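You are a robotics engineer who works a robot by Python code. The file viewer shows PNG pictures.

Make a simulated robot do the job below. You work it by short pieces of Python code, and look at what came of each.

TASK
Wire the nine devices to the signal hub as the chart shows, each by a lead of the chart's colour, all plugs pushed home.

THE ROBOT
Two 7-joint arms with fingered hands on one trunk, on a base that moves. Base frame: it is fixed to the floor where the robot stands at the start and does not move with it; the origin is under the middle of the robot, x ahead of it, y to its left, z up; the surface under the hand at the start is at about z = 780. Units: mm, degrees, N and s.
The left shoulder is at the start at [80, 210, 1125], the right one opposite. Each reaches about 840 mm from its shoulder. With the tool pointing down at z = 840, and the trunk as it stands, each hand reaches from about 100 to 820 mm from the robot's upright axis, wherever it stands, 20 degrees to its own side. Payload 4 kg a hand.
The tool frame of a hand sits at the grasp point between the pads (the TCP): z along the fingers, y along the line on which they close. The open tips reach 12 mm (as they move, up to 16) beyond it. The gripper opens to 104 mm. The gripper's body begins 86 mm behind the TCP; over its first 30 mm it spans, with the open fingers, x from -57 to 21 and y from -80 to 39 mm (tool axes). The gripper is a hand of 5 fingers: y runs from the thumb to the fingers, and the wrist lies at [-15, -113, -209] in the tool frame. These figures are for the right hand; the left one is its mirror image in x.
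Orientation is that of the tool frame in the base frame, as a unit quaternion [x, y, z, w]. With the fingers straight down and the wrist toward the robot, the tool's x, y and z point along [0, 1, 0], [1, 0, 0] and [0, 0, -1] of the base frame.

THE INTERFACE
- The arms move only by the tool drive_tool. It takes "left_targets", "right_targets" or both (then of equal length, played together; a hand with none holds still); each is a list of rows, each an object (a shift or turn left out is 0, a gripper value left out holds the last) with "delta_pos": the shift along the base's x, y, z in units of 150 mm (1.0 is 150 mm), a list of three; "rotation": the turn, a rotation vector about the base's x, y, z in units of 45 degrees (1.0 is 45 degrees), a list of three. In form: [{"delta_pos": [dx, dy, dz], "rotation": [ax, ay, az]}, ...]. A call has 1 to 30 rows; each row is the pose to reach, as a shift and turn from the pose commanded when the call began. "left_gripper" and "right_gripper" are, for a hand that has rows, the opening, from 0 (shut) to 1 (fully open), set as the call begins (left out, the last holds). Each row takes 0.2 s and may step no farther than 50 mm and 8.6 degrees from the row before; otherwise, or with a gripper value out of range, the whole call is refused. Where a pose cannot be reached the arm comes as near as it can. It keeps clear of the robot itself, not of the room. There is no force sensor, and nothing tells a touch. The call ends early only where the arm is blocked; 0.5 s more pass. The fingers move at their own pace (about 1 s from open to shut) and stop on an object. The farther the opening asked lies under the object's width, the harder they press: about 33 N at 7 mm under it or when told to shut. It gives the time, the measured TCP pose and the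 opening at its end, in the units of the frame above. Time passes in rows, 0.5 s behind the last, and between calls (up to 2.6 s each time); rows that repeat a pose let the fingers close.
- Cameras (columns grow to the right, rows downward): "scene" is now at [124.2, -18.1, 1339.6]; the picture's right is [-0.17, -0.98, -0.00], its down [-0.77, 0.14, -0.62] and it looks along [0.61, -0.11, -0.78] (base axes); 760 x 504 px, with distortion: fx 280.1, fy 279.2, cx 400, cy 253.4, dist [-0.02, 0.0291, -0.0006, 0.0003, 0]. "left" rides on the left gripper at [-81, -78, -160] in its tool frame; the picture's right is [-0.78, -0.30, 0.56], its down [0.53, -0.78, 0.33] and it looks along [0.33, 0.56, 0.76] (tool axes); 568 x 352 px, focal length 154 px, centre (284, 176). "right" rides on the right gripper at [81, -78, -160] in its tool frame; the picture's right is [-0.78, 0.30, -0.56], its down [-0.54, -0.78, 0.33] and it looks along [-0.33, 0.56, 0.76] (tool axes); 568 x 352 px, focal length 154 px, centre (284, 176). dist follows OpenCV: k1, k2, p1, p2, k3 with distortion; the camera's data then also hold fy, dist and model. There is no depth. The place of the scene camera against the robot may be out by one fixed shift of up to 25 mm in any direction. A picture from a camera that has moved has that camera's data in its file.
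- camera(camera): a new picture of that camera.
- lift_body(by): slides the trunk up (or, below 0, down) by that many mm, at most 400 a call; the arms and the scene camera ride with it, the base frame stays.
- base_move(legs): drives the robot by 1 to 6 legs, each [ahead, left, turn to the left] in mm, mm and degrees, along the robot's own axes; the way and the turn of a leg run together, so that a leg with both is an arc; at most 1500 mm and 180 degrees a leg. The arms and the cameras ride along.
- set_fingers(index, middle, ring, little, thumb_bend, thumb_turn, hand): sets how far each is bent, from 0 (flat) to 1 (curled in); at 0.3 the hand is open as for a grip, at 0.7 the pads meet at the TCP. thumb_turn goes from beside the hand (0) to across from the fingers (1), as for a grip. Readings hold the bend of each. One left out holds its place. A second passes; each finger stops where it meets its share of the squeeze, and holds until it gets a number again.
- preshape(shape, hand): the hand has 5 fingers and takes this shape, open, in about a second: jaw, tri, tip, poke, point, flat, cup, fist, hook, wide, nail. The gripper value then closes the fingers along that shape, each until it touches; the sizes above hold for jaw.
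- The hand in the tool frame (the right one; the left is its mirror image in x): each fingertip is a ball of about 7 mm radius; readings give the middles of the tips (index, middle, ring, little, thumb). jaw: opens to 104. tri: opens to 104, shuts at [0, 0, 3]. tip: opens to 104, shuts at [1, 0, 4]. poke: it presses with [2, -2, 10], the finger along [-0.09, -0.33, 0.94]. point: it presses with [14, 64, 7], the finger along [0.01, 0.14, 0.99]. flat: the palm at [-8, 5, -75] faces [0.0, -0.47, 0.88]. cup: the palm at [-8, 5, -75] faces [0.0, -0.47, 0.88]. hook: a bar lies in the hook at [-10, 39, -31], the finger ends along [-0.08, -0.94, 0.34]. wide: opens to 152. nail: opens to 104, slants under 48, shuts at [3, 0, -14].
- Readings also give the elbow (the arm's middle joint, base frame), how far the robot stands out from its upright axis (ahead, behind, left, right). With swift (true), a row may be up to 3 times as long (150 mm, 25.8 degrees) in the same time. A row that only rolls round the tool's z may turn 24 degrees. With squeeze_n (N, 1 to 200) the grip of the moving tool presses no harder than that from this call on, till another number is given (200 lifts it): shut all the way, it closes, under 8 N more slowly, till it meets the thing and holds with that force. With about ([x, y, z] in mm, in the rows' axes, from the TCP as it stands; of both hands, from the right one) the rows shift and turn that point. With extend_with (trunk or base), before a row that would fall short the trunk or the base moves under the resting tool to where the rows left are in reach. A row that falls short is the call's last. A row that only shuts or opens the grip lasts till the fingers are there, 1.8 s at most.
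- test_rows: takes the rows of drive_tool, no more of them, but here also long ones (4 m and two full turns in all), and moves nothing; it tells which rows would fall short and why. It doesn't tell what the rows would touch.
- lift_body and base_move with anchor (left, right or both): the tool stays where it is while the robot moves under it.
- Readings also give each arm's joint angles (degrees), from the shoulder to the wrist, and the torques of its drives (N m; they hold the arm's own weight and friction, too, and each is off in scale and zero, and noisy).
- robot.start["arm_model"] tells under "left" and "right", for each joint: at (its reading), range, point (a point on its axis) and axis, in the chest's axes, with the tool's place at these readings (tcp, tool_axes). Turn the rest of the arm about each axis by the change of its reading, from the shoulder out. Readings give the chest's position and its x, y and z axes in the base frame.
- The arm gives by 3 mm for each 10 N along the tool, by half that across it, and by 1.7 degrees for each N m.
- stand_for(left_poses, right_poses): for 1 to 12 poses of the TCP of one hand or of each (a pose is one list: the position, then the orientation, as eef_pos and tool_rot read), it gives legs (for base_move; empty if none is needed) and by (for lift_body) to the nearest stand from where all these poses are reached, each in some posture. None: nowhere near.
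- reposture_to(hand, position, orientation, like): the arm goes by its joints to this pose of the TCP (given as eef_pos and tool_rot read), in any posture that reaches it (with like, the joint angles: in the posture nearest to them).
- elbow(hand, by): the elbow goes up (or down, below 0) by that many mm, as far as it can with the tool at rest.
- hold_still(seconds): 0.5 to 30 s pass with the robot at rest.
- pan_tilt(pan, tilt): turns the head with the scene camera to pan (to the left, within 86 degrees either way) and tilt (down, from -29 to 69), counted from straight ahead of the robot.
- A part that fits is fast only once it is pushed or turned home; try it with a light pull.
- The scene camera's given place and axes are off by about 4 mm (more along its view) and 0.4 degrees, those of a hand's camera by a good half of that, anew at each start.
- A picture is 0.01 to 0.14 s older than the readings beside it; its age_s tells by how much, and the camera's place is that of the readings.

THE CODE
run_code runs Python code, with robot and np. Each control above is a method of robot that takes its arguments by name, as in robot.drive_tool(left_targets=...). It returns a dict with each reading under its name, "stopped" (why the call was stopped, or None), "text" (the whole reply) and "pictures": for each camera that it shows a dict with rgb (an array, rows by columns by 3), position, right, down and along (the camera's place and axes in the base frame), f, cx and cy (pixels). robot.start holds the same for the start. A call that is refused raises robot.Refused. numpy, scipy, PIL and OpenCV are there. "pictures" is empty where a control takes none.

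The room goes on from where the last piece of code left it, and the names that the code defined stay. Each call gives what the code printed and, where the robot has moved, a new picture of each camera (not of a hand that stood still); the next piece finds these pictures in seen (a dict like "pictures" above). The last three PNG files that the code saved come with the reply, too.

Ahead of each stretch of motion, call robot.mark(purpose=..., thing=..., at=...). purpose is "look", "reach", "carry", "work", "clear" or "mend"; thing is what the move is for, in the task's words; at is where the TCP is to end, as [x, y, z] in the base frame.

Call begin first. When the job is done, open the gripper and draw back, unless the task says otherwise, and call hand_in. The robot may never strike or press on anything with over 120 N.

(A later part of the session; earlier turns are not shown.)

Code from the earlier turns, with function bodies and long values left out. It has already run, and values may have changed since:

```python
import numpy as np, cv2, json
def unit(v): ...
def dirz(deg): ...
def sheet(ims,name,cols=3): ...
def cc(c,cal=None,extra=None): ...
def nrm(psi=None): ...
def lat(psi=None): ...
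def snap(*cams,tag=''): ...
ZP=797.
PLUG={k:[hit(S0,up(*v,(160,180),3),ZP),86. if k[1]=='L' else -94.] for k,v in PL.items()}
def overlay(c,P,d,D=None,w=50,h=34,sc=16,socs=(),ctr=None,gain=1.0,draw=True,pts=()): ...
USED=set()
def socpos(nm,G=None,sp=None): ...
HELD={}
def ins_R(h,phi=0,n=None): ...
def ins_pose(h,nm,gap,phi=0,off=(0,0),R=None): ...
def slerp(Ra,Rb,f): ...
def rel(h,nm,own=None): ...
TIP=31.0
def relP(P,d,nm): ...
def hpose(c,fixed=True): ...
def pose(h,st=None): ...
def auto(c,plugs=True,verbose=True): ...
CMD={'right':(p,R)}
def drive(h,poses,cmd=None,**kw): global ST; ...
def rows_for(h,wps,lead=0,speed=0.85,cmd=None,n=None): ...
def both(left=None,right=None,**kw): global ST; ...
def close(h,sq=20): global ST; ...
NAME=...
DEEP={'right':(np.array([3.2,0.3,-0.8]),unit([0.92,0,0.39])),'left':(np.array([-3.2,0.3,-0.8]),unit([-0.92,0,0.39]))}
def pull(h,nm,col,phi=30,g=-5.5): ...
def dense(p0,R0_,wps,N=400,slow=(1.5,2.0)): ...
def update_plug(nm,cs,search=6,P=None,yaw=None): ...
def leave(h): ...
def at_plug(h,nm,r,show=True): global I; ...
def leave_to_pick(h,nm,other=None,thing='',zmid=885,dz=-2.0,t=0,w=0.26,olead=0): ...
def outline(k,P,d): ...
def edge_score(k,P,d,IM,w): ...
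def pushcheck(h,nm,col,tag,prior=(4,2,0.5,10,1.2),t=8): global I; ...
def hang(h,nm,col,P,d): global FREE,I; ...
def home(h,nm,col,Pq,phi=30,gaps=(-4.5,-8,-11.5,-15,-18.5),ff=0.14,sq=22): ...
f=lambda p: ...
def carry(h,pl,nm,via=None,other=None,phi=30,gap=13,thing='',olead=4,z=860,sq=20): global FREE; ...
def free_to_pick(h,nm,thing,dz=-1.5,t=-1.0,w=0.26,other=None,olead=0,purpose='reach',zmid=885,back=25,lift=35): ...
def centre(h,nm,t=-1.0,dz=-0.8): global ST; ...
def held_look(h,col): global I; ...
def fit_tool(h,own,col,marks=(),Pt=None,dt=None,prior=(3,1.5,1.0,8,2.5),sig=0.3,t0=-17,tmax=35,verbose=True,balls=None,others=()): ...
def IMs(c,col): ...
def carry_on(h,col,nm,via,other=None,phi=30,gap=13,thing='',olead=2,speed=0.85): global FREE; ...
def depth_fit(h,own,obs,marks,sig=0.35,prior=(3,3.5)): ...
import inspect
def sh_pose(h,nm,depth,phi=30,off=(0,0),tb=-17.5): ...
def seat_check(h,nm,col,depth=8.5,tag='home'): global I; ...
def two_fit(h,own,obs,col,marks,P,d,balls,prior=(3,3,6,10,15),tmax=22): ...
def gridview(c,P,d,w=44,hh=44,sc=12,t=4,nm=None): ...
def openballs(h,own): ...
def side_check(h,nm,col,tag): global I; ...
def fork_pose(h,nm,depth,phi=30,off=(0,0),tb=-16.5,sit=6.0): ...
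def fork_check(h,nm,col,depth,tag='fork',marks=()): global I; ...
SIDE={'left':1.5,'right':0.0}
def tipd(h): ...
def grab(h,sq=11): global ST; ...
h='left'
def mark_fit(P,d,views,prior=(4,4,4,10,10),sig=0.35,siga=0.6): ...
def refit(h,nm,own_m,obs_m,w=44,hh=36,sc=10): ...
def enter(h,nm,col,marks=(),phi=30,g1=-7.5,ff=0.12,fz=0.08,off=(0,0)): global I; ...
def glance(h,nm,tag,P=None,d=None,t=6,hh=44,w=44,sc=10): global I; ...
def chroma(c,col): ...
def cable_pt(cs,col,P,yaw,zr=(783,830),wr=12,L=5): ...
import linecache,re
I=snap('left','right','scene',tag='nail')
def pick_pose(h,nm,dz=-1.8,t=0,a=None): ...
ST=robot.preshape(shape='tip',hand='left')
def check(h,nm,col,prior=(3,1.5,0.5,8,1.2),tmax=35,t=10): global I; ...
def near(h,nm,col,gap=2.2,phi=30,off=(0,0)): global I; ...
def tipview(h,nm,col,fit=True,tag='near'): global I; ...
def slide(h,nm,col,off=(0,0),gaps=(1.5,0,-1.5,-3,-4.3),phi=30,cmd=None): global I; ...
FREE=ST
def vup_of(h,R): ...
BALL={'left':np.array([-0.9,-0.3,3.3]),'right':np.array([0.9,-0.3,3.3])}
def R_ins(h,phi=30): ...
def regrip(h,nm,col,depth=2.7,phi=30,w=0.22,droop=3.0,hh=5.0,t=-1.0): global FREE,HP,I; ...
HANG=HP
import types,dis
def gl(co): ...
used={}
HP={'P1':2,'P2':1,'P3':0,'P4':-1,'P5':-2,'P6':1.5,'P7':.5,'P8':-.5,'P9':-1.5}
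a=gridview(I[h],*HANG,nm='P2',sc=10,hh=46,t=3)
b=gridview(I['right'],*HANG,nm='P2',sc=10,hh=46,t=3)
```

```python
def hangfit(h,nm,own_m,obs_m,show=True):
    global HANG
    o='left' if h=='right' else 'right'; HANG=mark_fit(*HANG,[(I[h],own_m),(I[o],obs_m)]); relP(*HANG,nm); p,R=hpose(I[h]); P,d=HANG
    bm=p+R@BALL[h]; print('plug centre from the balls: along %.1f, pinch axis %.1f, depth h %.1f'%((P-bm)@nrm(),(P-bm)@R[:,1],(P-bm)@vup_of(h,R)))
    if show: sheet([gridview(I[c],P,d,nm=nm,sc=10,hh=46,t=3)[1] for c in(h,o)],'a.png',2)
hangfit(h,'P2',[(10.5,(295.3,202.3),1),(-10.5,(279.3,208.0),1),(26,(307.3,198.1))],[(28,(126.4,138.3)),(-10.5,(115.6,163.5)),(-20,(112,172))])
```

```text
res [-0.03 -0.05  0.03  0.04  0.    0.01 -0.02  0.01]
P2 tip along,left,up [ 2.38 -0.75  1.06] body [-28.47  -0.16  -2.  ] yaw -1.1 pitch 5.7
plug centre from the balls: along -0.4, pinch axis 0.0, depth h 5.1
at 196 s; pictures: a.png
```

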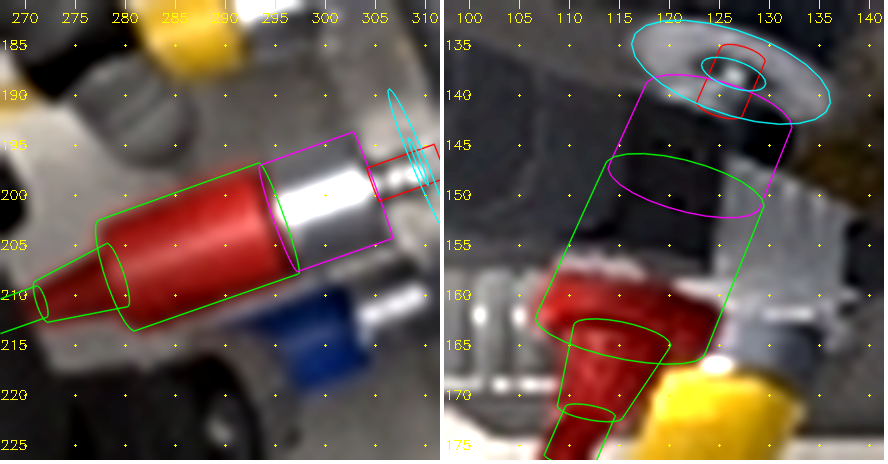

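```python
def rel_rows(h,base,steps): p,R=base; return [(p+nrm()*a_+lat()*l_+[0,0,u_],R) for a_,l_,u_ in steps]
def home(h,nm,col,steps=(2,5,8,11,13),ff=0.14,fz=0.06,sq=24):
    global BASE,LV
    P,d=HANG; sg=1 if h=='right' else -1; BASE=CMD[h]; LV=np.array([d@lat(),d[2]])*28.0
    p,R=hpose(I[h]); HELD[h]=(R.T@(P-p),R.T@nrm())
    robot.mark(purpose='work',thing='plug home in '+NAME[nm],at=(BASE[0]+nrm()*6).round(1).tolist())
    st=[(0,0,0)]+[(s,LV[0]*min(1,s/3.5)+sg*ff*s,LV[1]*min(1,s/3.5)+fz*s) for s in steps]
    drive(h,rel_rows(h,BASE,st),cmd=BASE,**{h+'_gripper':0.0,'squeeze_n':sq}); return seatview(h,nm,col,'push')
def seatview(h,nm,col,tag,depth=7.5):
    global I,SEEN
    o='left' if h=='right' else 'right'; I=snap(h,o,tag=tag+' '+nm)
    for c in I.values(): auto(c,verbose=False)
    p,R=hpose(I[h]); P=socpos(nm)-nrm()*(TIP-depth); ti,tt=[np.array(ST[h+'_fingertips'][i]) for i in(0,4)]; sg=1 if h=='right' else -1
    balls=[(p+R@ti,7.),(p+R@tt,7.7),(p+R@(tt+[sg*1,-4,-9]),10),(p+R@(tt+[sg*1,-10,-19]),11),(p+R@(tt+[sg*1,-16,-31]),13)]
    Pt,dt=fit_tool(h,I[h],col,Pt=R.T@(P-p),dt=R.T@nrm(),prior=(3.5,0.8,0.3,3,0.6),tmax=21,balls=balls,verbose=False); SEEN=(p+R@Pt,R@dt); relP(*SEEN,nm)
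    m=p+R@(ti+tt)/2-socpos(nm); print('balls mid',np.round([m@nrm(),m@lat(),m[2]],1))
    P=socpos(nm)-nrm()*(TIP-8.5)
    a=gridview(I[h],P,nrm(),nm=nm,sc=10,hh=42,t=6);b=gridview(I[o],P,nrm(),nm=nm,sc=10,hh=42,t=6); sheet([a[0],b[0],a[1],b[1]],'a.png',2)
home(h,'P2','r')
```

```text
left t 198.2 None w 7.5 tips [-0.7, 11.4, 4.3] [5.5, -7.9, 1.4] F [11.31 -0.32  5.2 ]
P2 tip along,left,up [ 2.92 -0.72  0.41] body [-28.08  -0.58   0.31] yaw -0.3 pitch 0.2
balls mid [-25.   -1.1  -7. ]
at 198 s; pictures: scene, left, a.png
```

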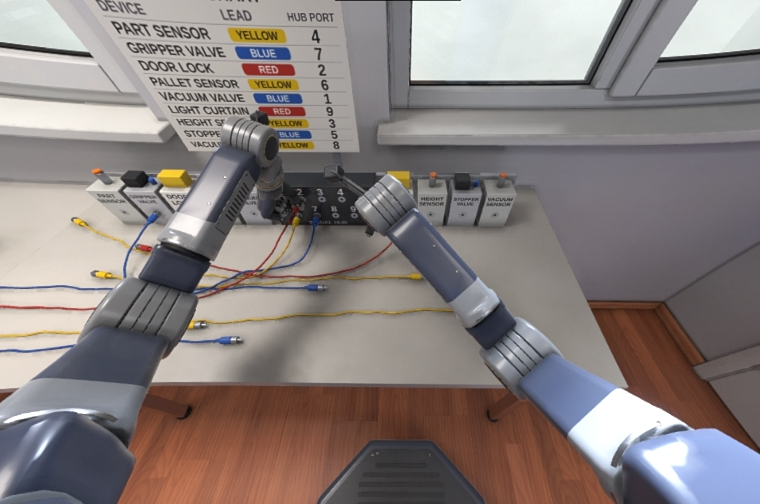

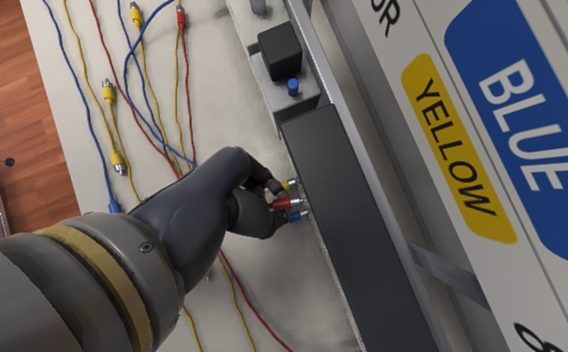

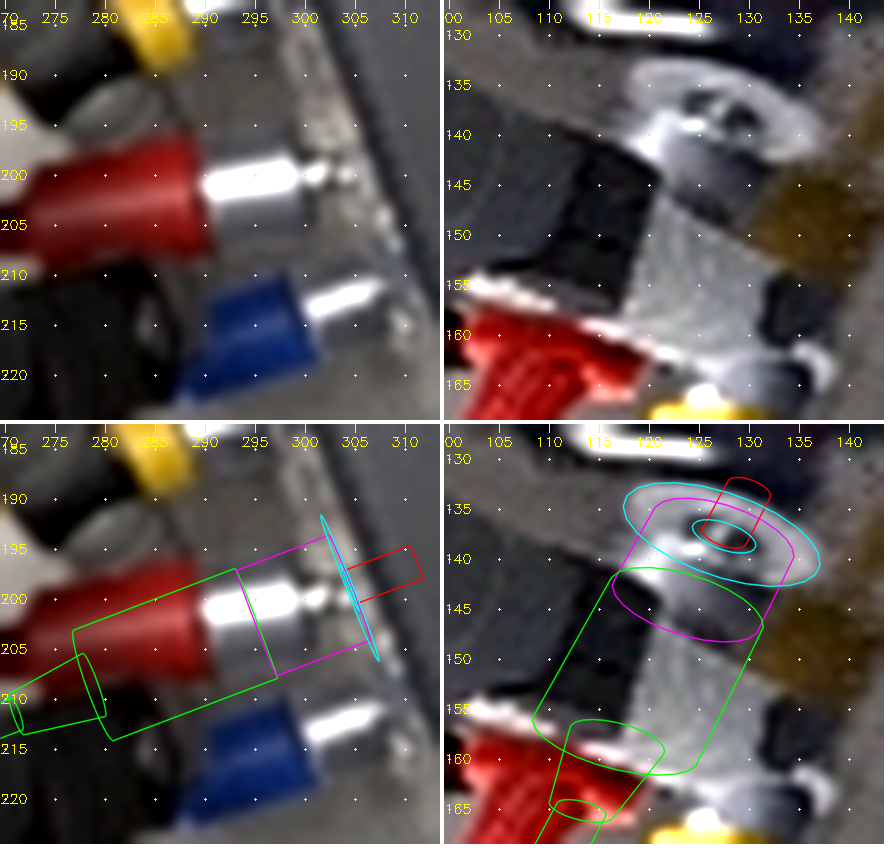

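```python
d_=unit(nrm()-lat()*0.2); HANG=(socpos('P2')+nrm()*2.7-d_*TIP,d_)
hangfit(h,'P2',[(10.5,(289.5,201.6),1),(-10.5,(272.5,203.9)),(26,(301.5,199.9))],[(28,(126.6,138.3)),(-10.5,(110,161.2)),(-15,(107.8,166))])
```

```text
res [ 0.03 -0.01 -0.04 -0.    0.07 -0.49  0.44]
P2 tip along,left,up [ 1.89 -1.02  1.64] body [-28.2    5.4   -2.09] yaw -11.9 pitch 6.9
plug centre from the balls: along -6.4, pinch axis 5.2, depth h 6.6
at 198 s; pictures: a.png
```

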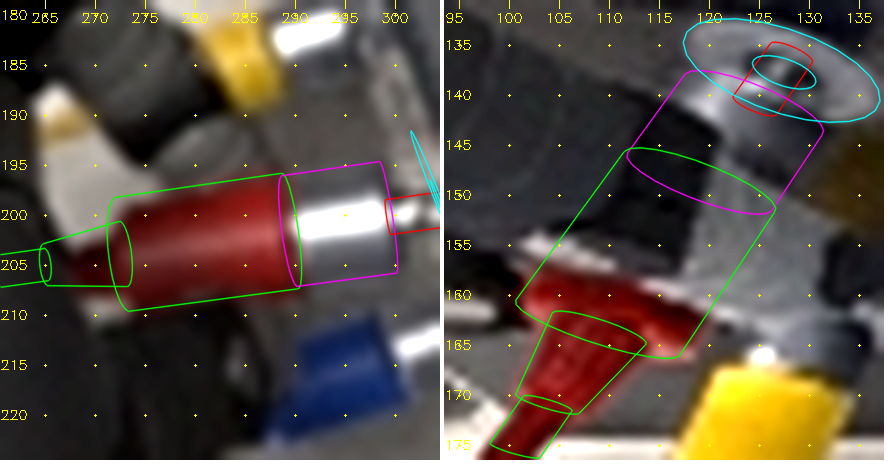

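```python
drive(h,rel_rows(h,BASE,[(10.5,-3.8,4.4),(9.5,-5.5,5.3),(10,-7,6.0),(11.5,-7.8,6.4)]),cmd=CMD[h]); seatview(h,'P2','r','push')
```

```text
left t 199.4 None w 7.6 tips [-0.7, 11.4, 4.3] [1.1, -9.4, 2.6] F [ 6.12 -1.75  6.44]
P2 tip along,left,up [ 6.5  -0.33  0.16] body [-24.5   -0.61   0.29] yaw 0.5 pitch -0.2
balls mid [-23.2  -6.7  -4.7]
at 199 s; pictures: scene, left, a.png
```

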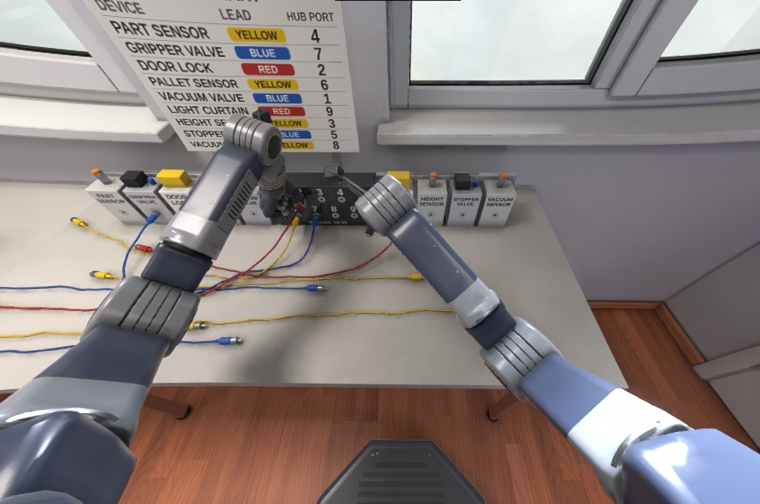

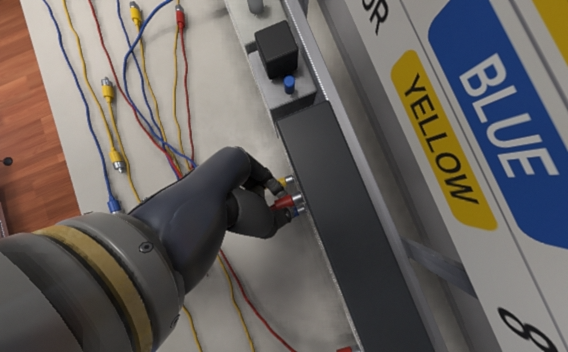

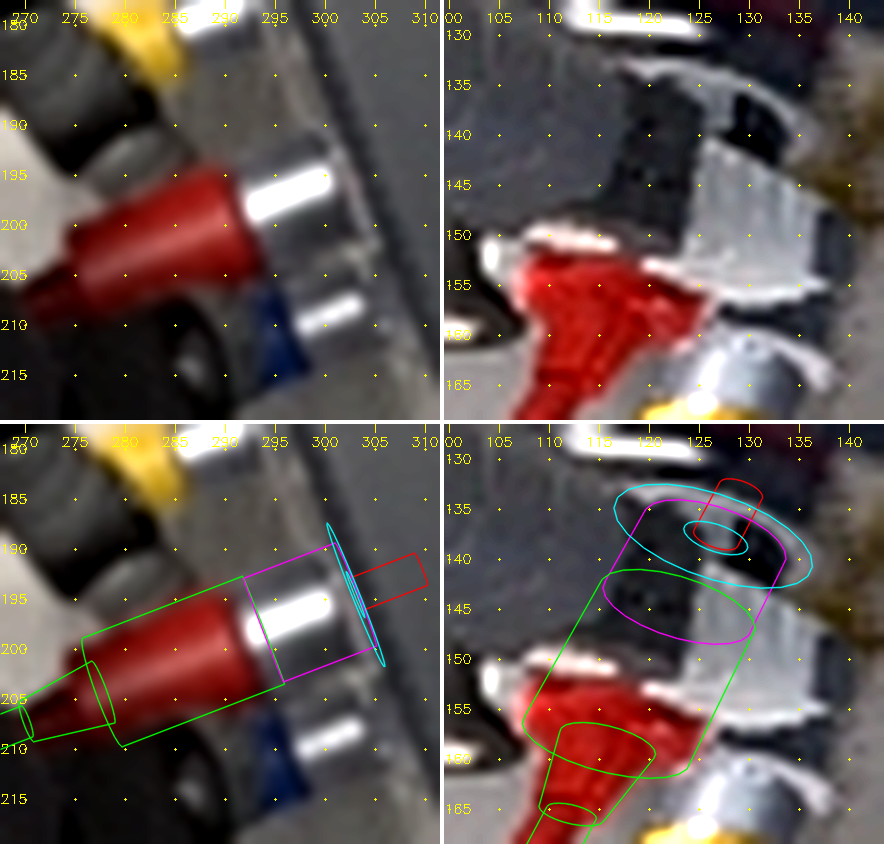

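```python
drive(h,rel_rows(h,BASE,[(14,-8.0,6.2),(16.5,-8.4,6.2),(18.5,-8.8,6.3)]),cmd=CMD[h]); seatview(h,'P2','r','push',8.3)
```

```text
left t 200.5 None w 7.7 tips [-0.7, 11.4, 4.3] [3.4, -7.5, 0.5] F [11.3  -2.37  7.26]
P2 tip along,left,up [ 8.33 -0.08  0.03] body [-22.67  -0.05   0.  ] yaw -0.0 pitch 0.0
balls mid [-19.1  -6.5  -5.6]
at 200 s; pictures: scene, left, a.png
```

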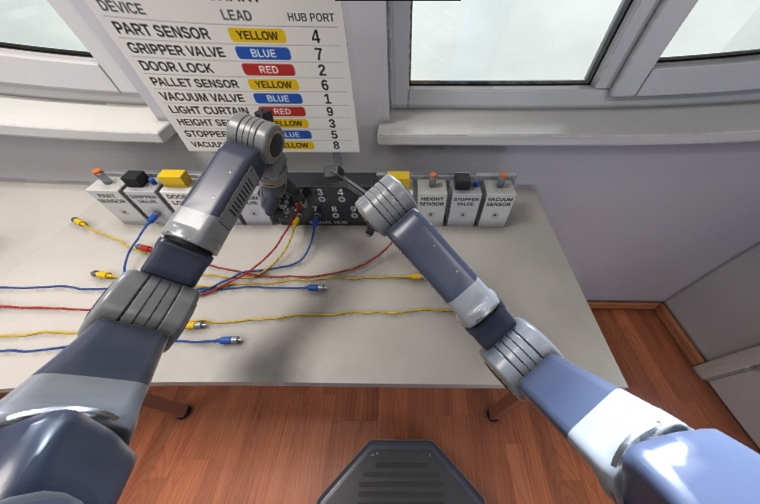

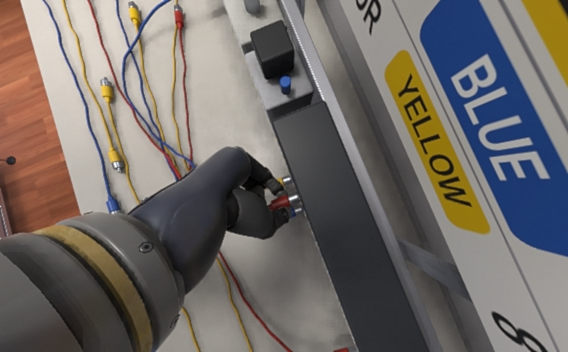

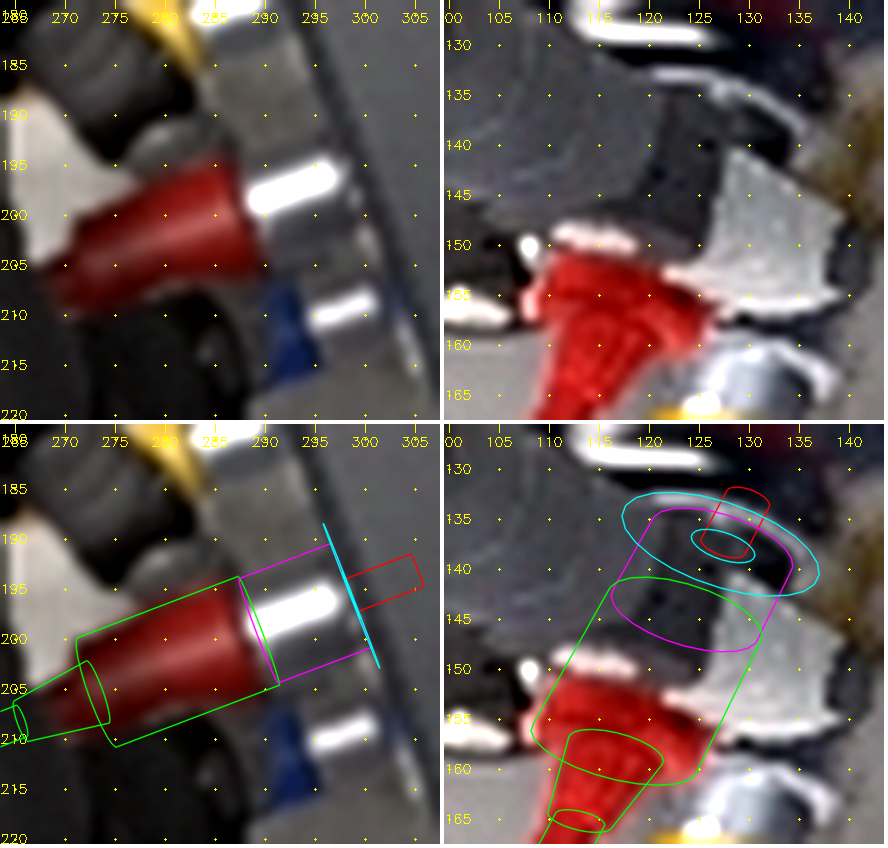

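```python
drive(h,rel_rows(h,BASE,[(13,-7.5,5.2),(8,-6,4.4),(3.5,-5,3.8)]),cmd=CMD[h]); seatview(h,'P2','r','pull',7.3)
```

```text
left t 201.5 None w 7.8 tips [-1.0, 7.2, 1.9] [0.2, -5.1, 0.6] F [-1.66  3.84  7.5 ]
P2 tip along,left,up [ 8.26  0.92 -0.43] body [-22.74   0.82  -0.38] yaw 0.2 pitch -0.1
balls mid [-24.2  -7.4  -6.2]
at 202 s; pictures: scene, left, a.png
```

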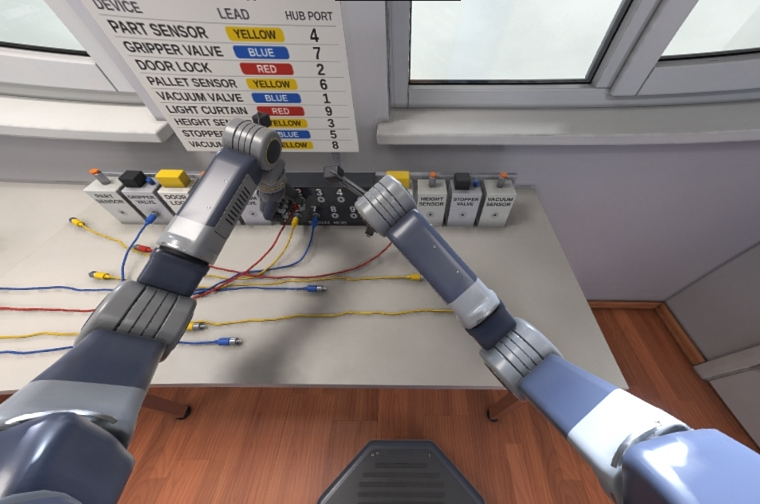

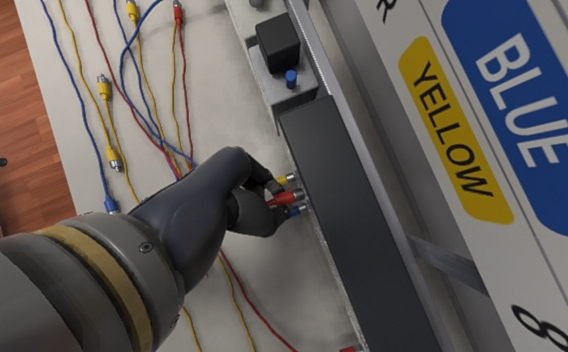

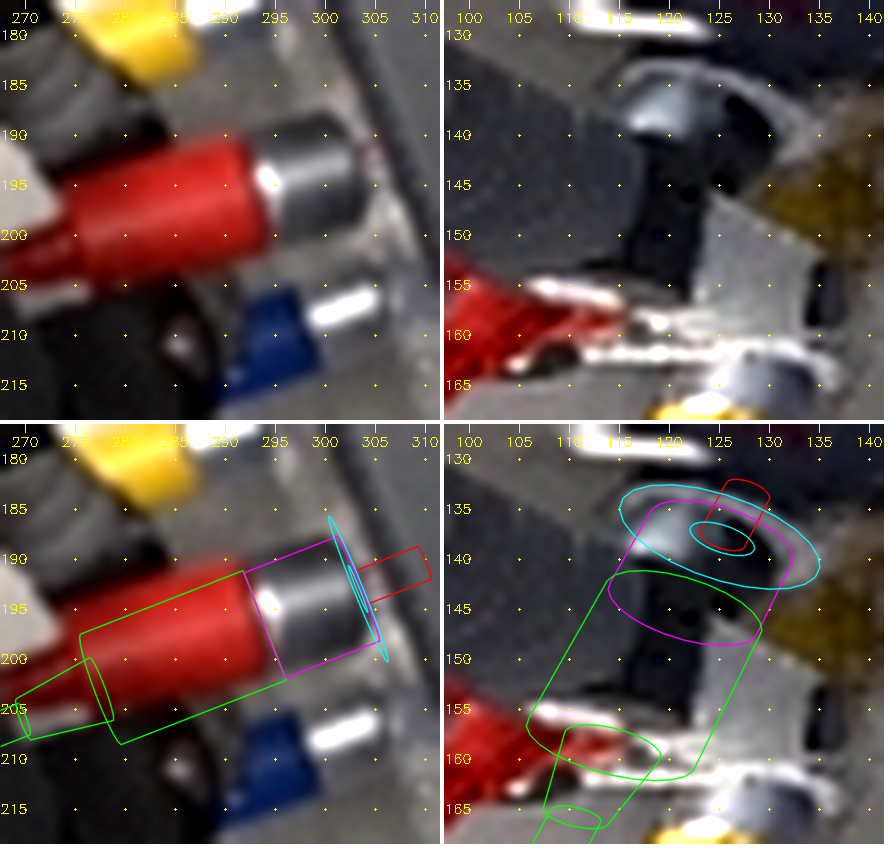

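```python
drive(h,rel_rows(h,BASE,[(3.5,-5,2.5),(2,-3.5,3)]),cmd=CMD[h],left_gripper=0.24); seatview(h,'P2','r','free',7.8)
```

```text
left t 202.6 None w 25.7 tips [-0.5, 21.2, 4.3] [-0.7, -22.5, 2.6] F [ 0.39 -0.13 -0.45]
P2 tip along,left,up [ 7.2   0.45 -0.24] body [-23.79   0.87  -0.44] yaw -0.8 pitch 0.4
balls mid [-25.3  -5.4  -3.4]
at 203 s; pictures: scene, left, a.png
```

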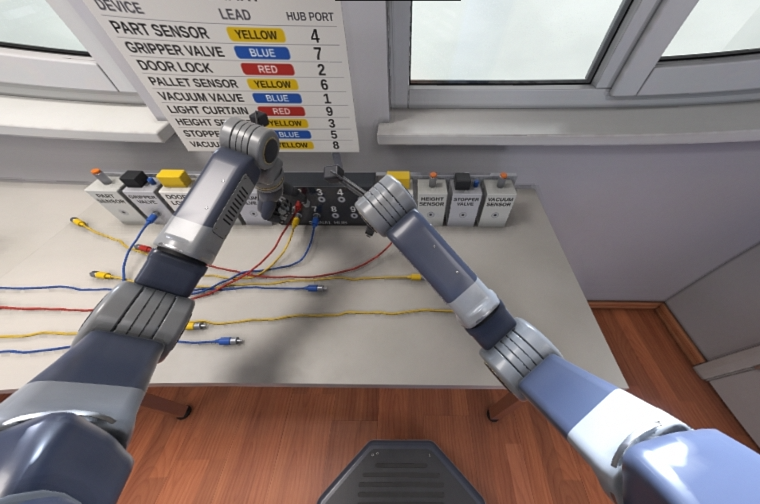

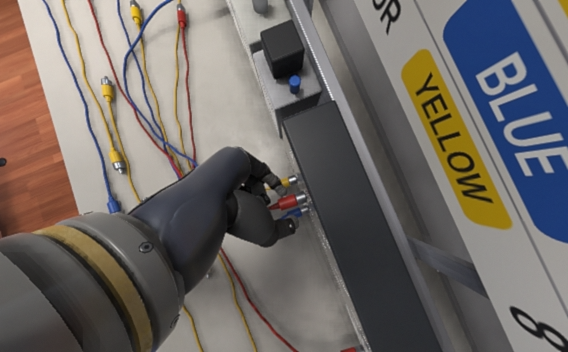

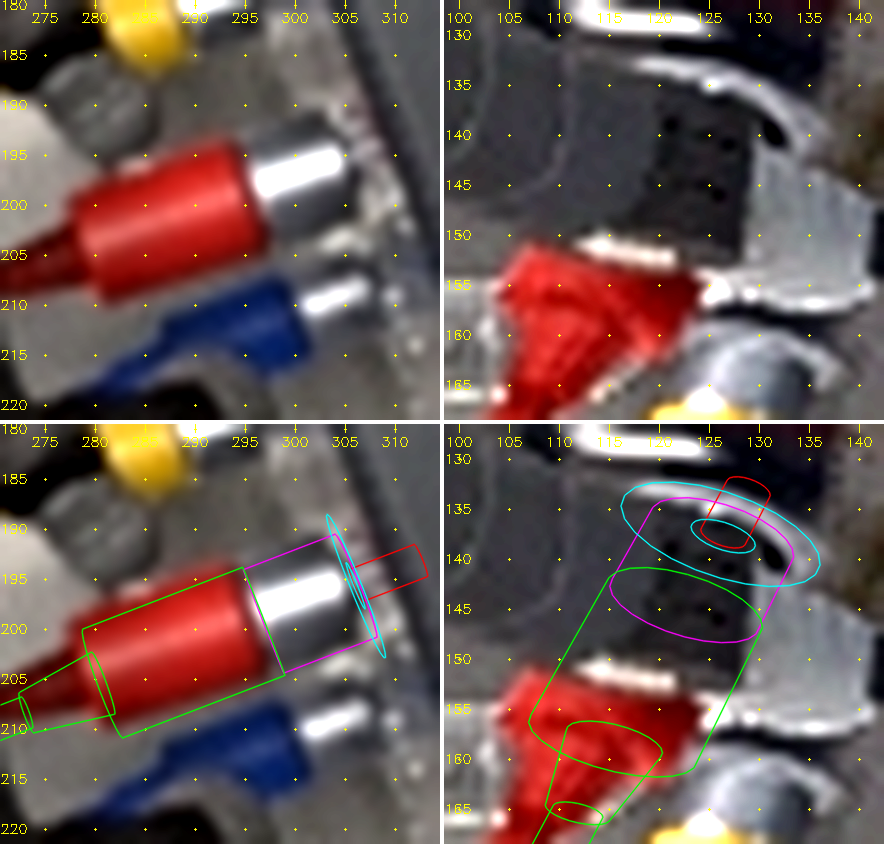

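```python
def to_balls(h,Q,R,I_=None):
    """commanded pose that brings the middle of the fingertips to Q, from what the cameras say about where the hand is now"""
    p,Rn=hpose(I[h]); pc,Rc=CMD[h]; return pc+(Q-R@BALL[h])-p,R
Rg=CMD[h][1]; Bq=socpos('P2')+nrm()*(7.2-TIP-15.0)+lat()*2.4+[0,0,0.6]
pg,_=to_balls(h,Bq-vup_of(h,Rg)*3.0,Rg); pc=CMD[h][0]; print(pg-pc)
robot.mark(purpose='work',thing='red plug home in hub port 2',at=(pg+nrm()*2).round(1).tolist())
drive(h,[((pc+pg)/2,Rg),(pg,Rg)],cmd=CMD[h],left_gripper=0.16); FREE=ST; BASE=CMD[h]
drive(h,rel_rows(h,BASE,[(0,0,0),(3,-2.4,0),(7,-4.0,0.4),(11,-5.2,1.0),(14.5,-6.2,1.5),(17.5,-7,2.0)]),cmd=BASE,left_gripper=0.0,squeeze_n=16); seatview(h,'P2','r','push',8.0)
```

```text
[-13.3    6.78   1.34]
left t 203.6 None w 16.9 tips [-0.9, 10.3, 2.2] [-0.3, -11.8, 2.0] F [ 0.46 -0.12 -0.65]
left t 205.4 None w 10.7 tips [-5.0, 8.1, 2.6] [0.2, -7.8, 1.3] F [27.96 -4.8   5.84]
P2 tip along,left,up [ 8.4   0.61 -0.22] body [-22.57   1.63  -0.82] yaw -1.9 pitch 1.1
balls mid [-37.5   1.2  -2.3]
at 205 s; pictures: scene, right, left, a.png
```

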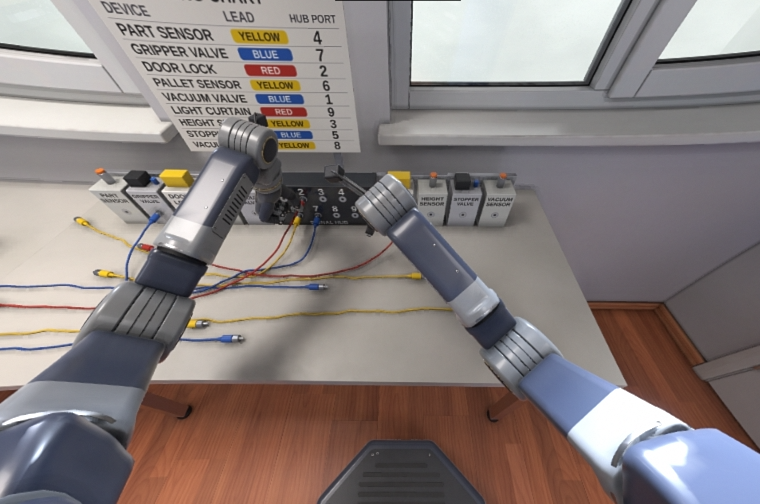

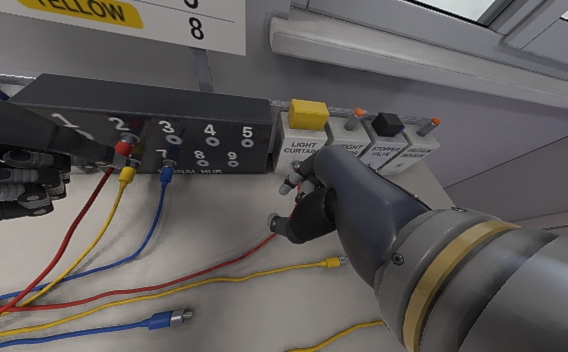

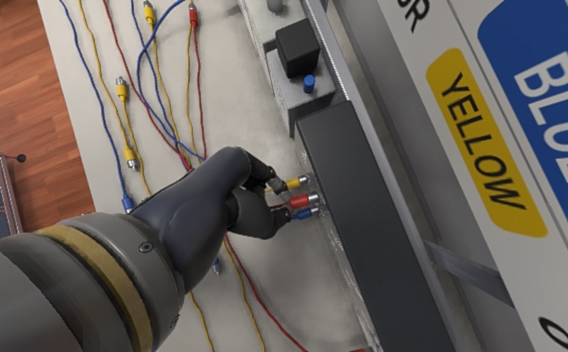

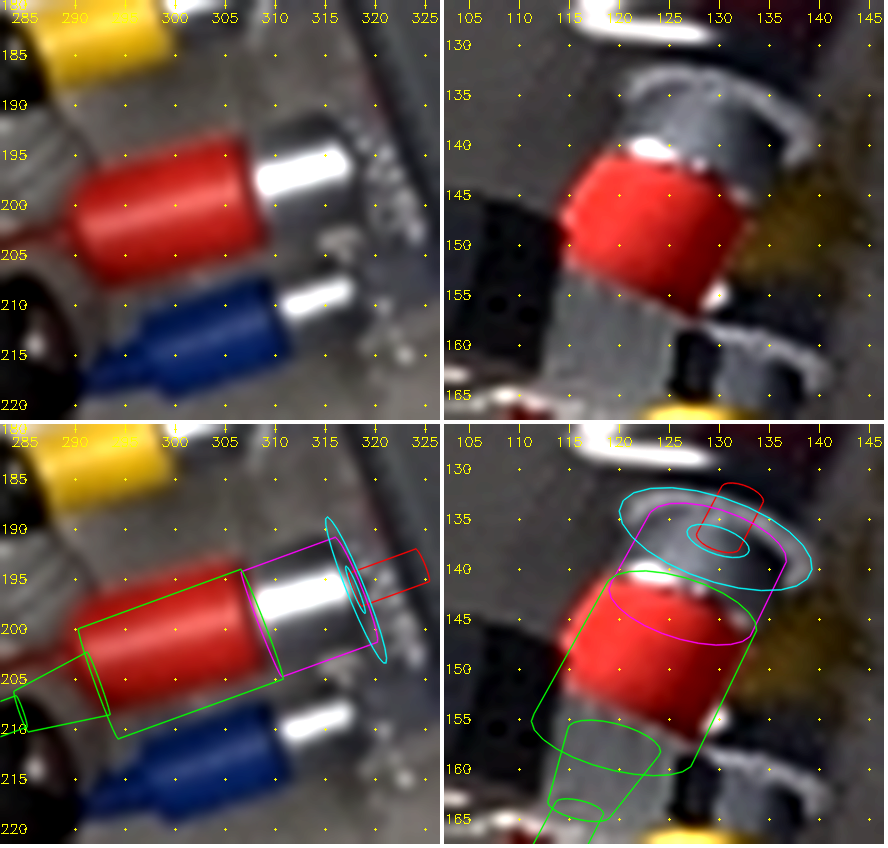

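```python
drive(h,rel_rows(h,BASE,[(11,-5.5,1.2),(4,-3.5,0.3),(1,-2.6,0)]),cmd=CMD[h])
S2=snap('scene','right')
for c in S2.values(): auto(c,verbose=False)
update_plug('5R',[S2['right'],S2['scene']],5)
SIDE['left']=1.2; ROLL=1.0
leave_to_pick('left','5R',thing='blue plug for hub port 1',dz=-1.2,t=0.5,w=0.21,zmid=880)
```

```text
left t 206.4 None w 9.8 tips [-6.4, 7.0, 3.2] [-1.8, -7.7, 0.8] F [ 5.14 -1.23  3.1 ]
5R [ 448.35 -627.22  789.29] -94.0 q 0.124 moved [0.16 0.64]
rows 20 t 211.3 None left [450.5, -624.5, 792.5] w 23.3 q [ 75.  36. -79. 103.  48. -66.  20.] el [  80. -428.  877.]
pinch-plug along,side,up [-1.55  0.57  0.09] tips [-0.6, 17.7, 4.3] [-0.4, -19.1, 3.1] tq [-0.5, 4.76, 3.46, 7.31, 0.09, 0.43, -0.19]
at 211 s; pictures: scene, right, left, a.png
```

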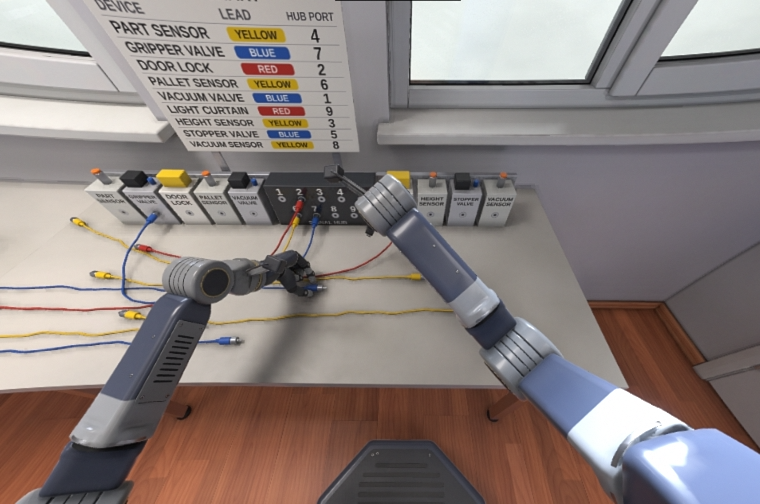

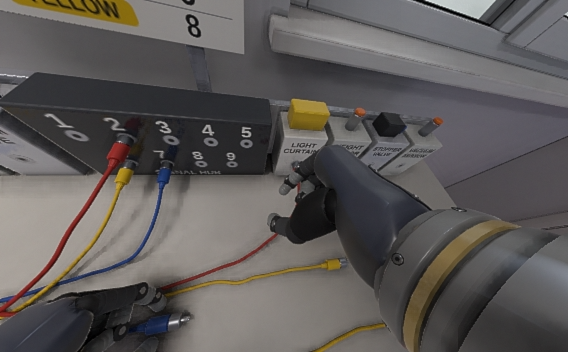

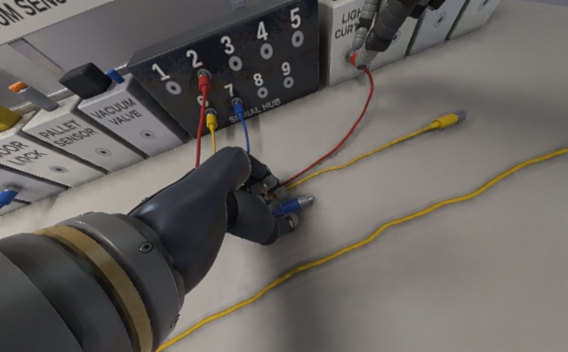

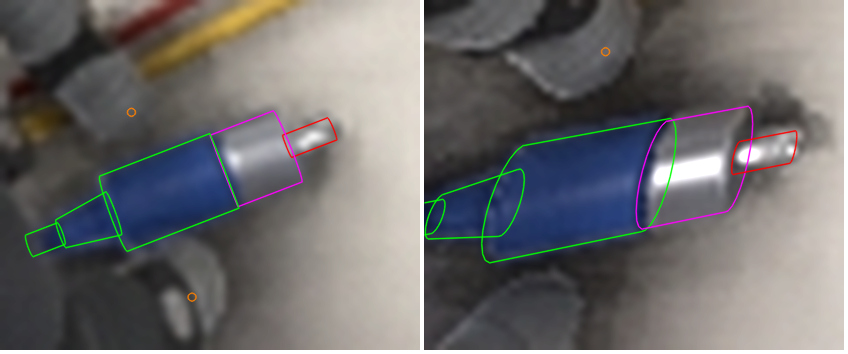

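```python
def pinch(h,nm,sq=13,dp=(0,0,0)):
    global FREE
    pc,Rc=CMD[h]; P,yaw=PLUG[nm]; d=dirz(yaw); FREE=ST
    drive(h,[(pc+d*dp[0]+np.cross([0,0,1.],d)*dp[1]+[0,0,dp[2]],Rc)],cmd=CMD[h],**{h+'_gripper':0.0,'squeeze_n':sq})
    p,R=pose(h); print('tip distance',round(tipd(h),1),'ball heights',[round(float((p+R@np.array(ST[h+'_fingertips'][i]))[2]-ZP),1) for i in(0,4)])
    ti,tt=[np.array(ST[h+'_fingertips'][i]) for i in(0,4)]; Pt=R.T@(P-p); Pt[1]=(ti[1]+tt[1])/2+(1.0 if h=='left' else 0.0); HELD[h]=(Pt,unit(R.T@d*[1,0,1])); print('HELD',Pt)
k=cc(I['right']); sheet([overlay(k,socpos(nm)-nrm()*22.5,nrm(),w=44,h=44,sc=8,gain=1.4,socs=[socpos(nm)]) for nm in('P2','P6','P7')],'a.png',3)
pinch(h,'5R')
```

```text
left t 212.4 None w 11.6 tips [-0.9, 10.6, 3.0] [-0.2, -12.1, 2.9] F [ 0.45  0.07 -1.09]
tip distance 22.7 ball heights [0.8, 0.9]
HELD [-1.41  0.25  4.23]
at 212 s; pictures: scene, left, a.png
```

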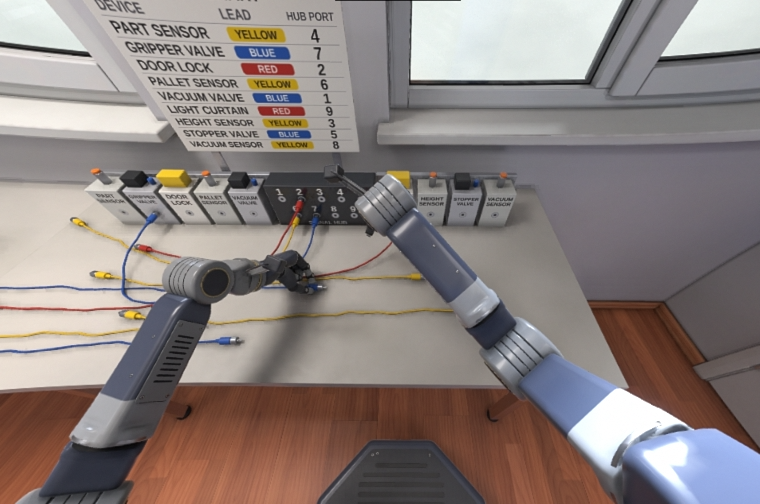

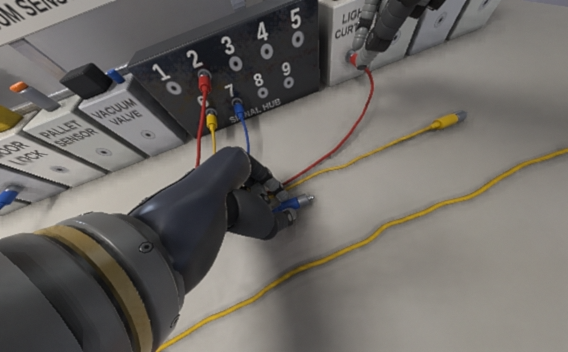

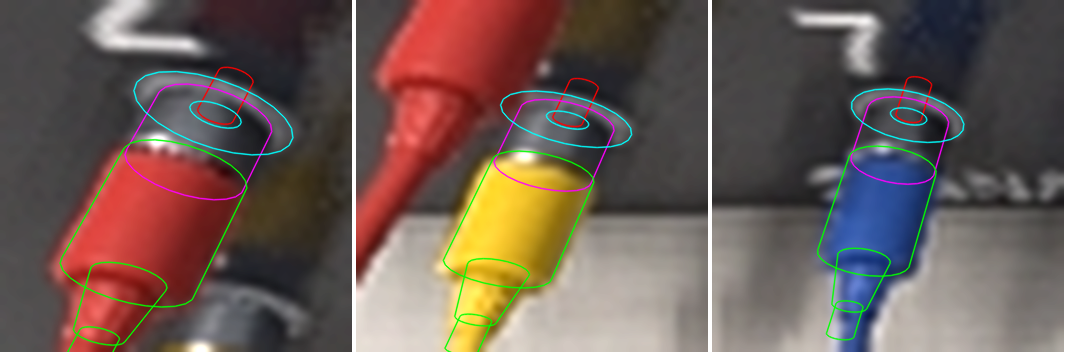

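```python
def carry_on(h,col,nm,via,other=None,phi=30,gap=8,thing='',olead=2,speed=0.85,up=3.0):
    global FREE
    p0,Ra=CMD[h]; p1,Rb=ins_pose(h,nm,gap,phi,off=(0,up)); pe=p1-nrm()*22+[0,0,4]
    wps=[(np.array(v,float),slerp(Ra,Rb,f)) for v,f in via]+[(pe,Rb),(p1,Rb)]
    rows=rows_for(h,wps,speed=speed,cmd=CMD[h]); a={h:rows}; o='left' if h=='right' else 'right'
    if other is not None: a[o]=rows_for(o,other,lead=olead,n=len(rows)-olead)
    t=robot.test_rows(**{k+'_targets':(a[k]) for k in('left','right') if k in a})['text']
    if not t.startswith('every row'): print(t); return
    robot.mark(purpose='carry',thing=thing or 'plug to '+NAME[nm],at=p1.round(1).tolist())
    r=both(**a); FREE=r; CMD[h]=(p1,Rb); check(h,nm,col)
p0,Ra=CMD[h]
carry_on(h,'b','P1',[(p0+[0,0,25],0),((505,-585,882),0.5)],thing='blue plug to hub port 1',speed=0.85,up=1.0)
```

```text
rows 21 t 217.1 None left [622.0, -537.3, 882.2] w 11.9 q [ 34.  64. -47.  65.  32. -95. 111.] el [ 263. -450.  978.]
fix [ 0.99 -1.95 -0.03] [-0.61  1.08  0.85] tips [-0.9, 10.6, 3.0] [-0.5, -11.0, 2.4] w 11.9
dx [ 1.57  0.97  0.15 -2.96  0.33] P [-2.92  1.22  4.71] d [-92.01  -5.16  38.82] tip [-31.44  -0.38  16.74] score 19.7
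P1 tip along,left,up [-3.67 -0.81  2.55] yaw -2.6 pitch 1.7
at 217 s; pictures: scene, left, a.png
```

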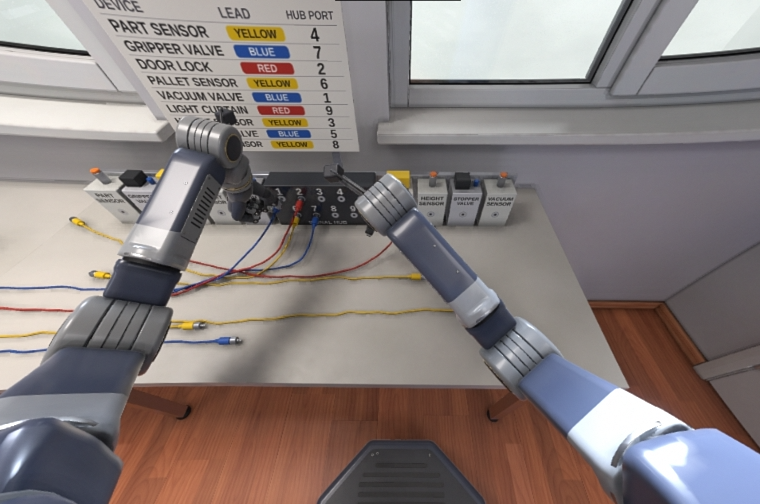

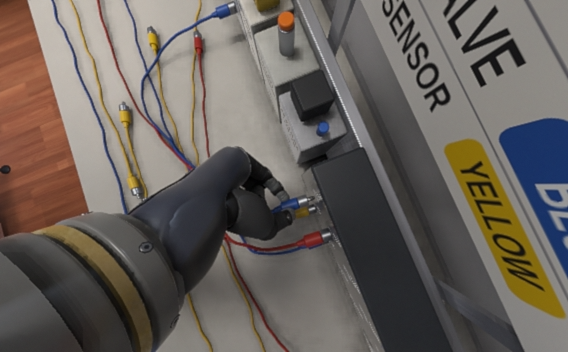

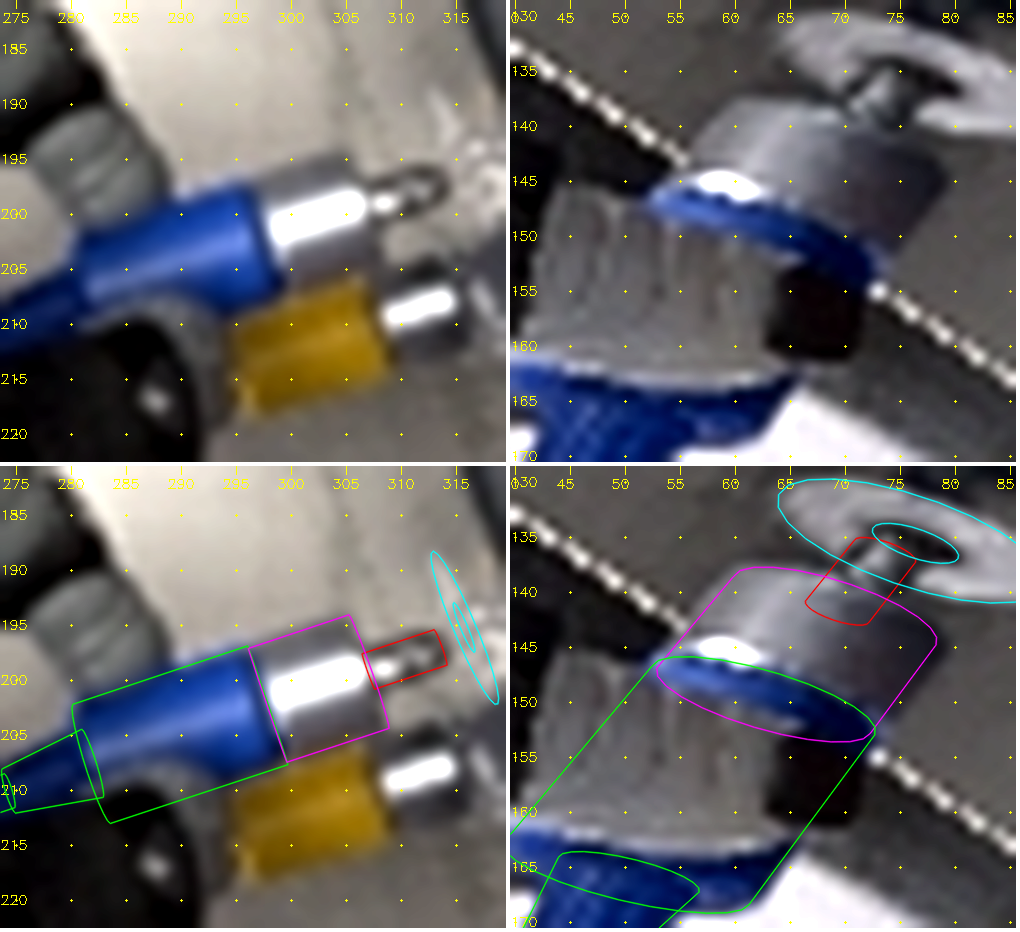

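```python
def near(h,nm,col,gap=1.5,phi=30,off=(0,0)):
    g0=-rel(h,nm,I[h])[0]; p0,R0_=pose(h); p1,R1=ins_pose(h,nm,gap,phi,off=off); ps=[]
    if g0>5: pa,Ra=ins_pose(h,nm,max(g0*0.6,gap+2),phi,off=off); ps=[((p0+pa)/2,slerp(R0_,Ra,.5)),(pa,Ra)]
    else: ps=[((p0+p1)/2,slerp(R0_,R1,.5))]
    robot.mark(purpose='work',thing='plug into '+NAME[nm],at=ins_pose(h,nm,-8.5,phi)[0].round(1).tolist()); USED.add(nm)
    drive(h,ps+[(p1,R1)]); tipview(h,nm,col)
near(h,'P1','b',off=(-0.3,0.7))
```

```text
P1 tip along,left,up [-3.67 -0.81  2.55] yaw -2.6 pitch 1.7
left t 218.1 None w 11.9 tips [-0.9, 10.6, 3.0] [-0.5, -11.0, 2.4] F [-0.03  0.47  0.02]
hand: P1 tip along,left,up [-1.79 -0.18  0.58] yaw 0.3 pitch 0.3
dx [0.43 0.02 0.02 0.63 0.08] P [-3.32  1.22  4.86] d [-92.12  -4.07  38.71] tip [-31.87  -0.04  16.86] score 13.2
plug: P1 tip along,left,up [-1.36  0.16  0.45] yaw 0.9 pitch 0.0
at 218 s; pictures: scene, left, a.png
```

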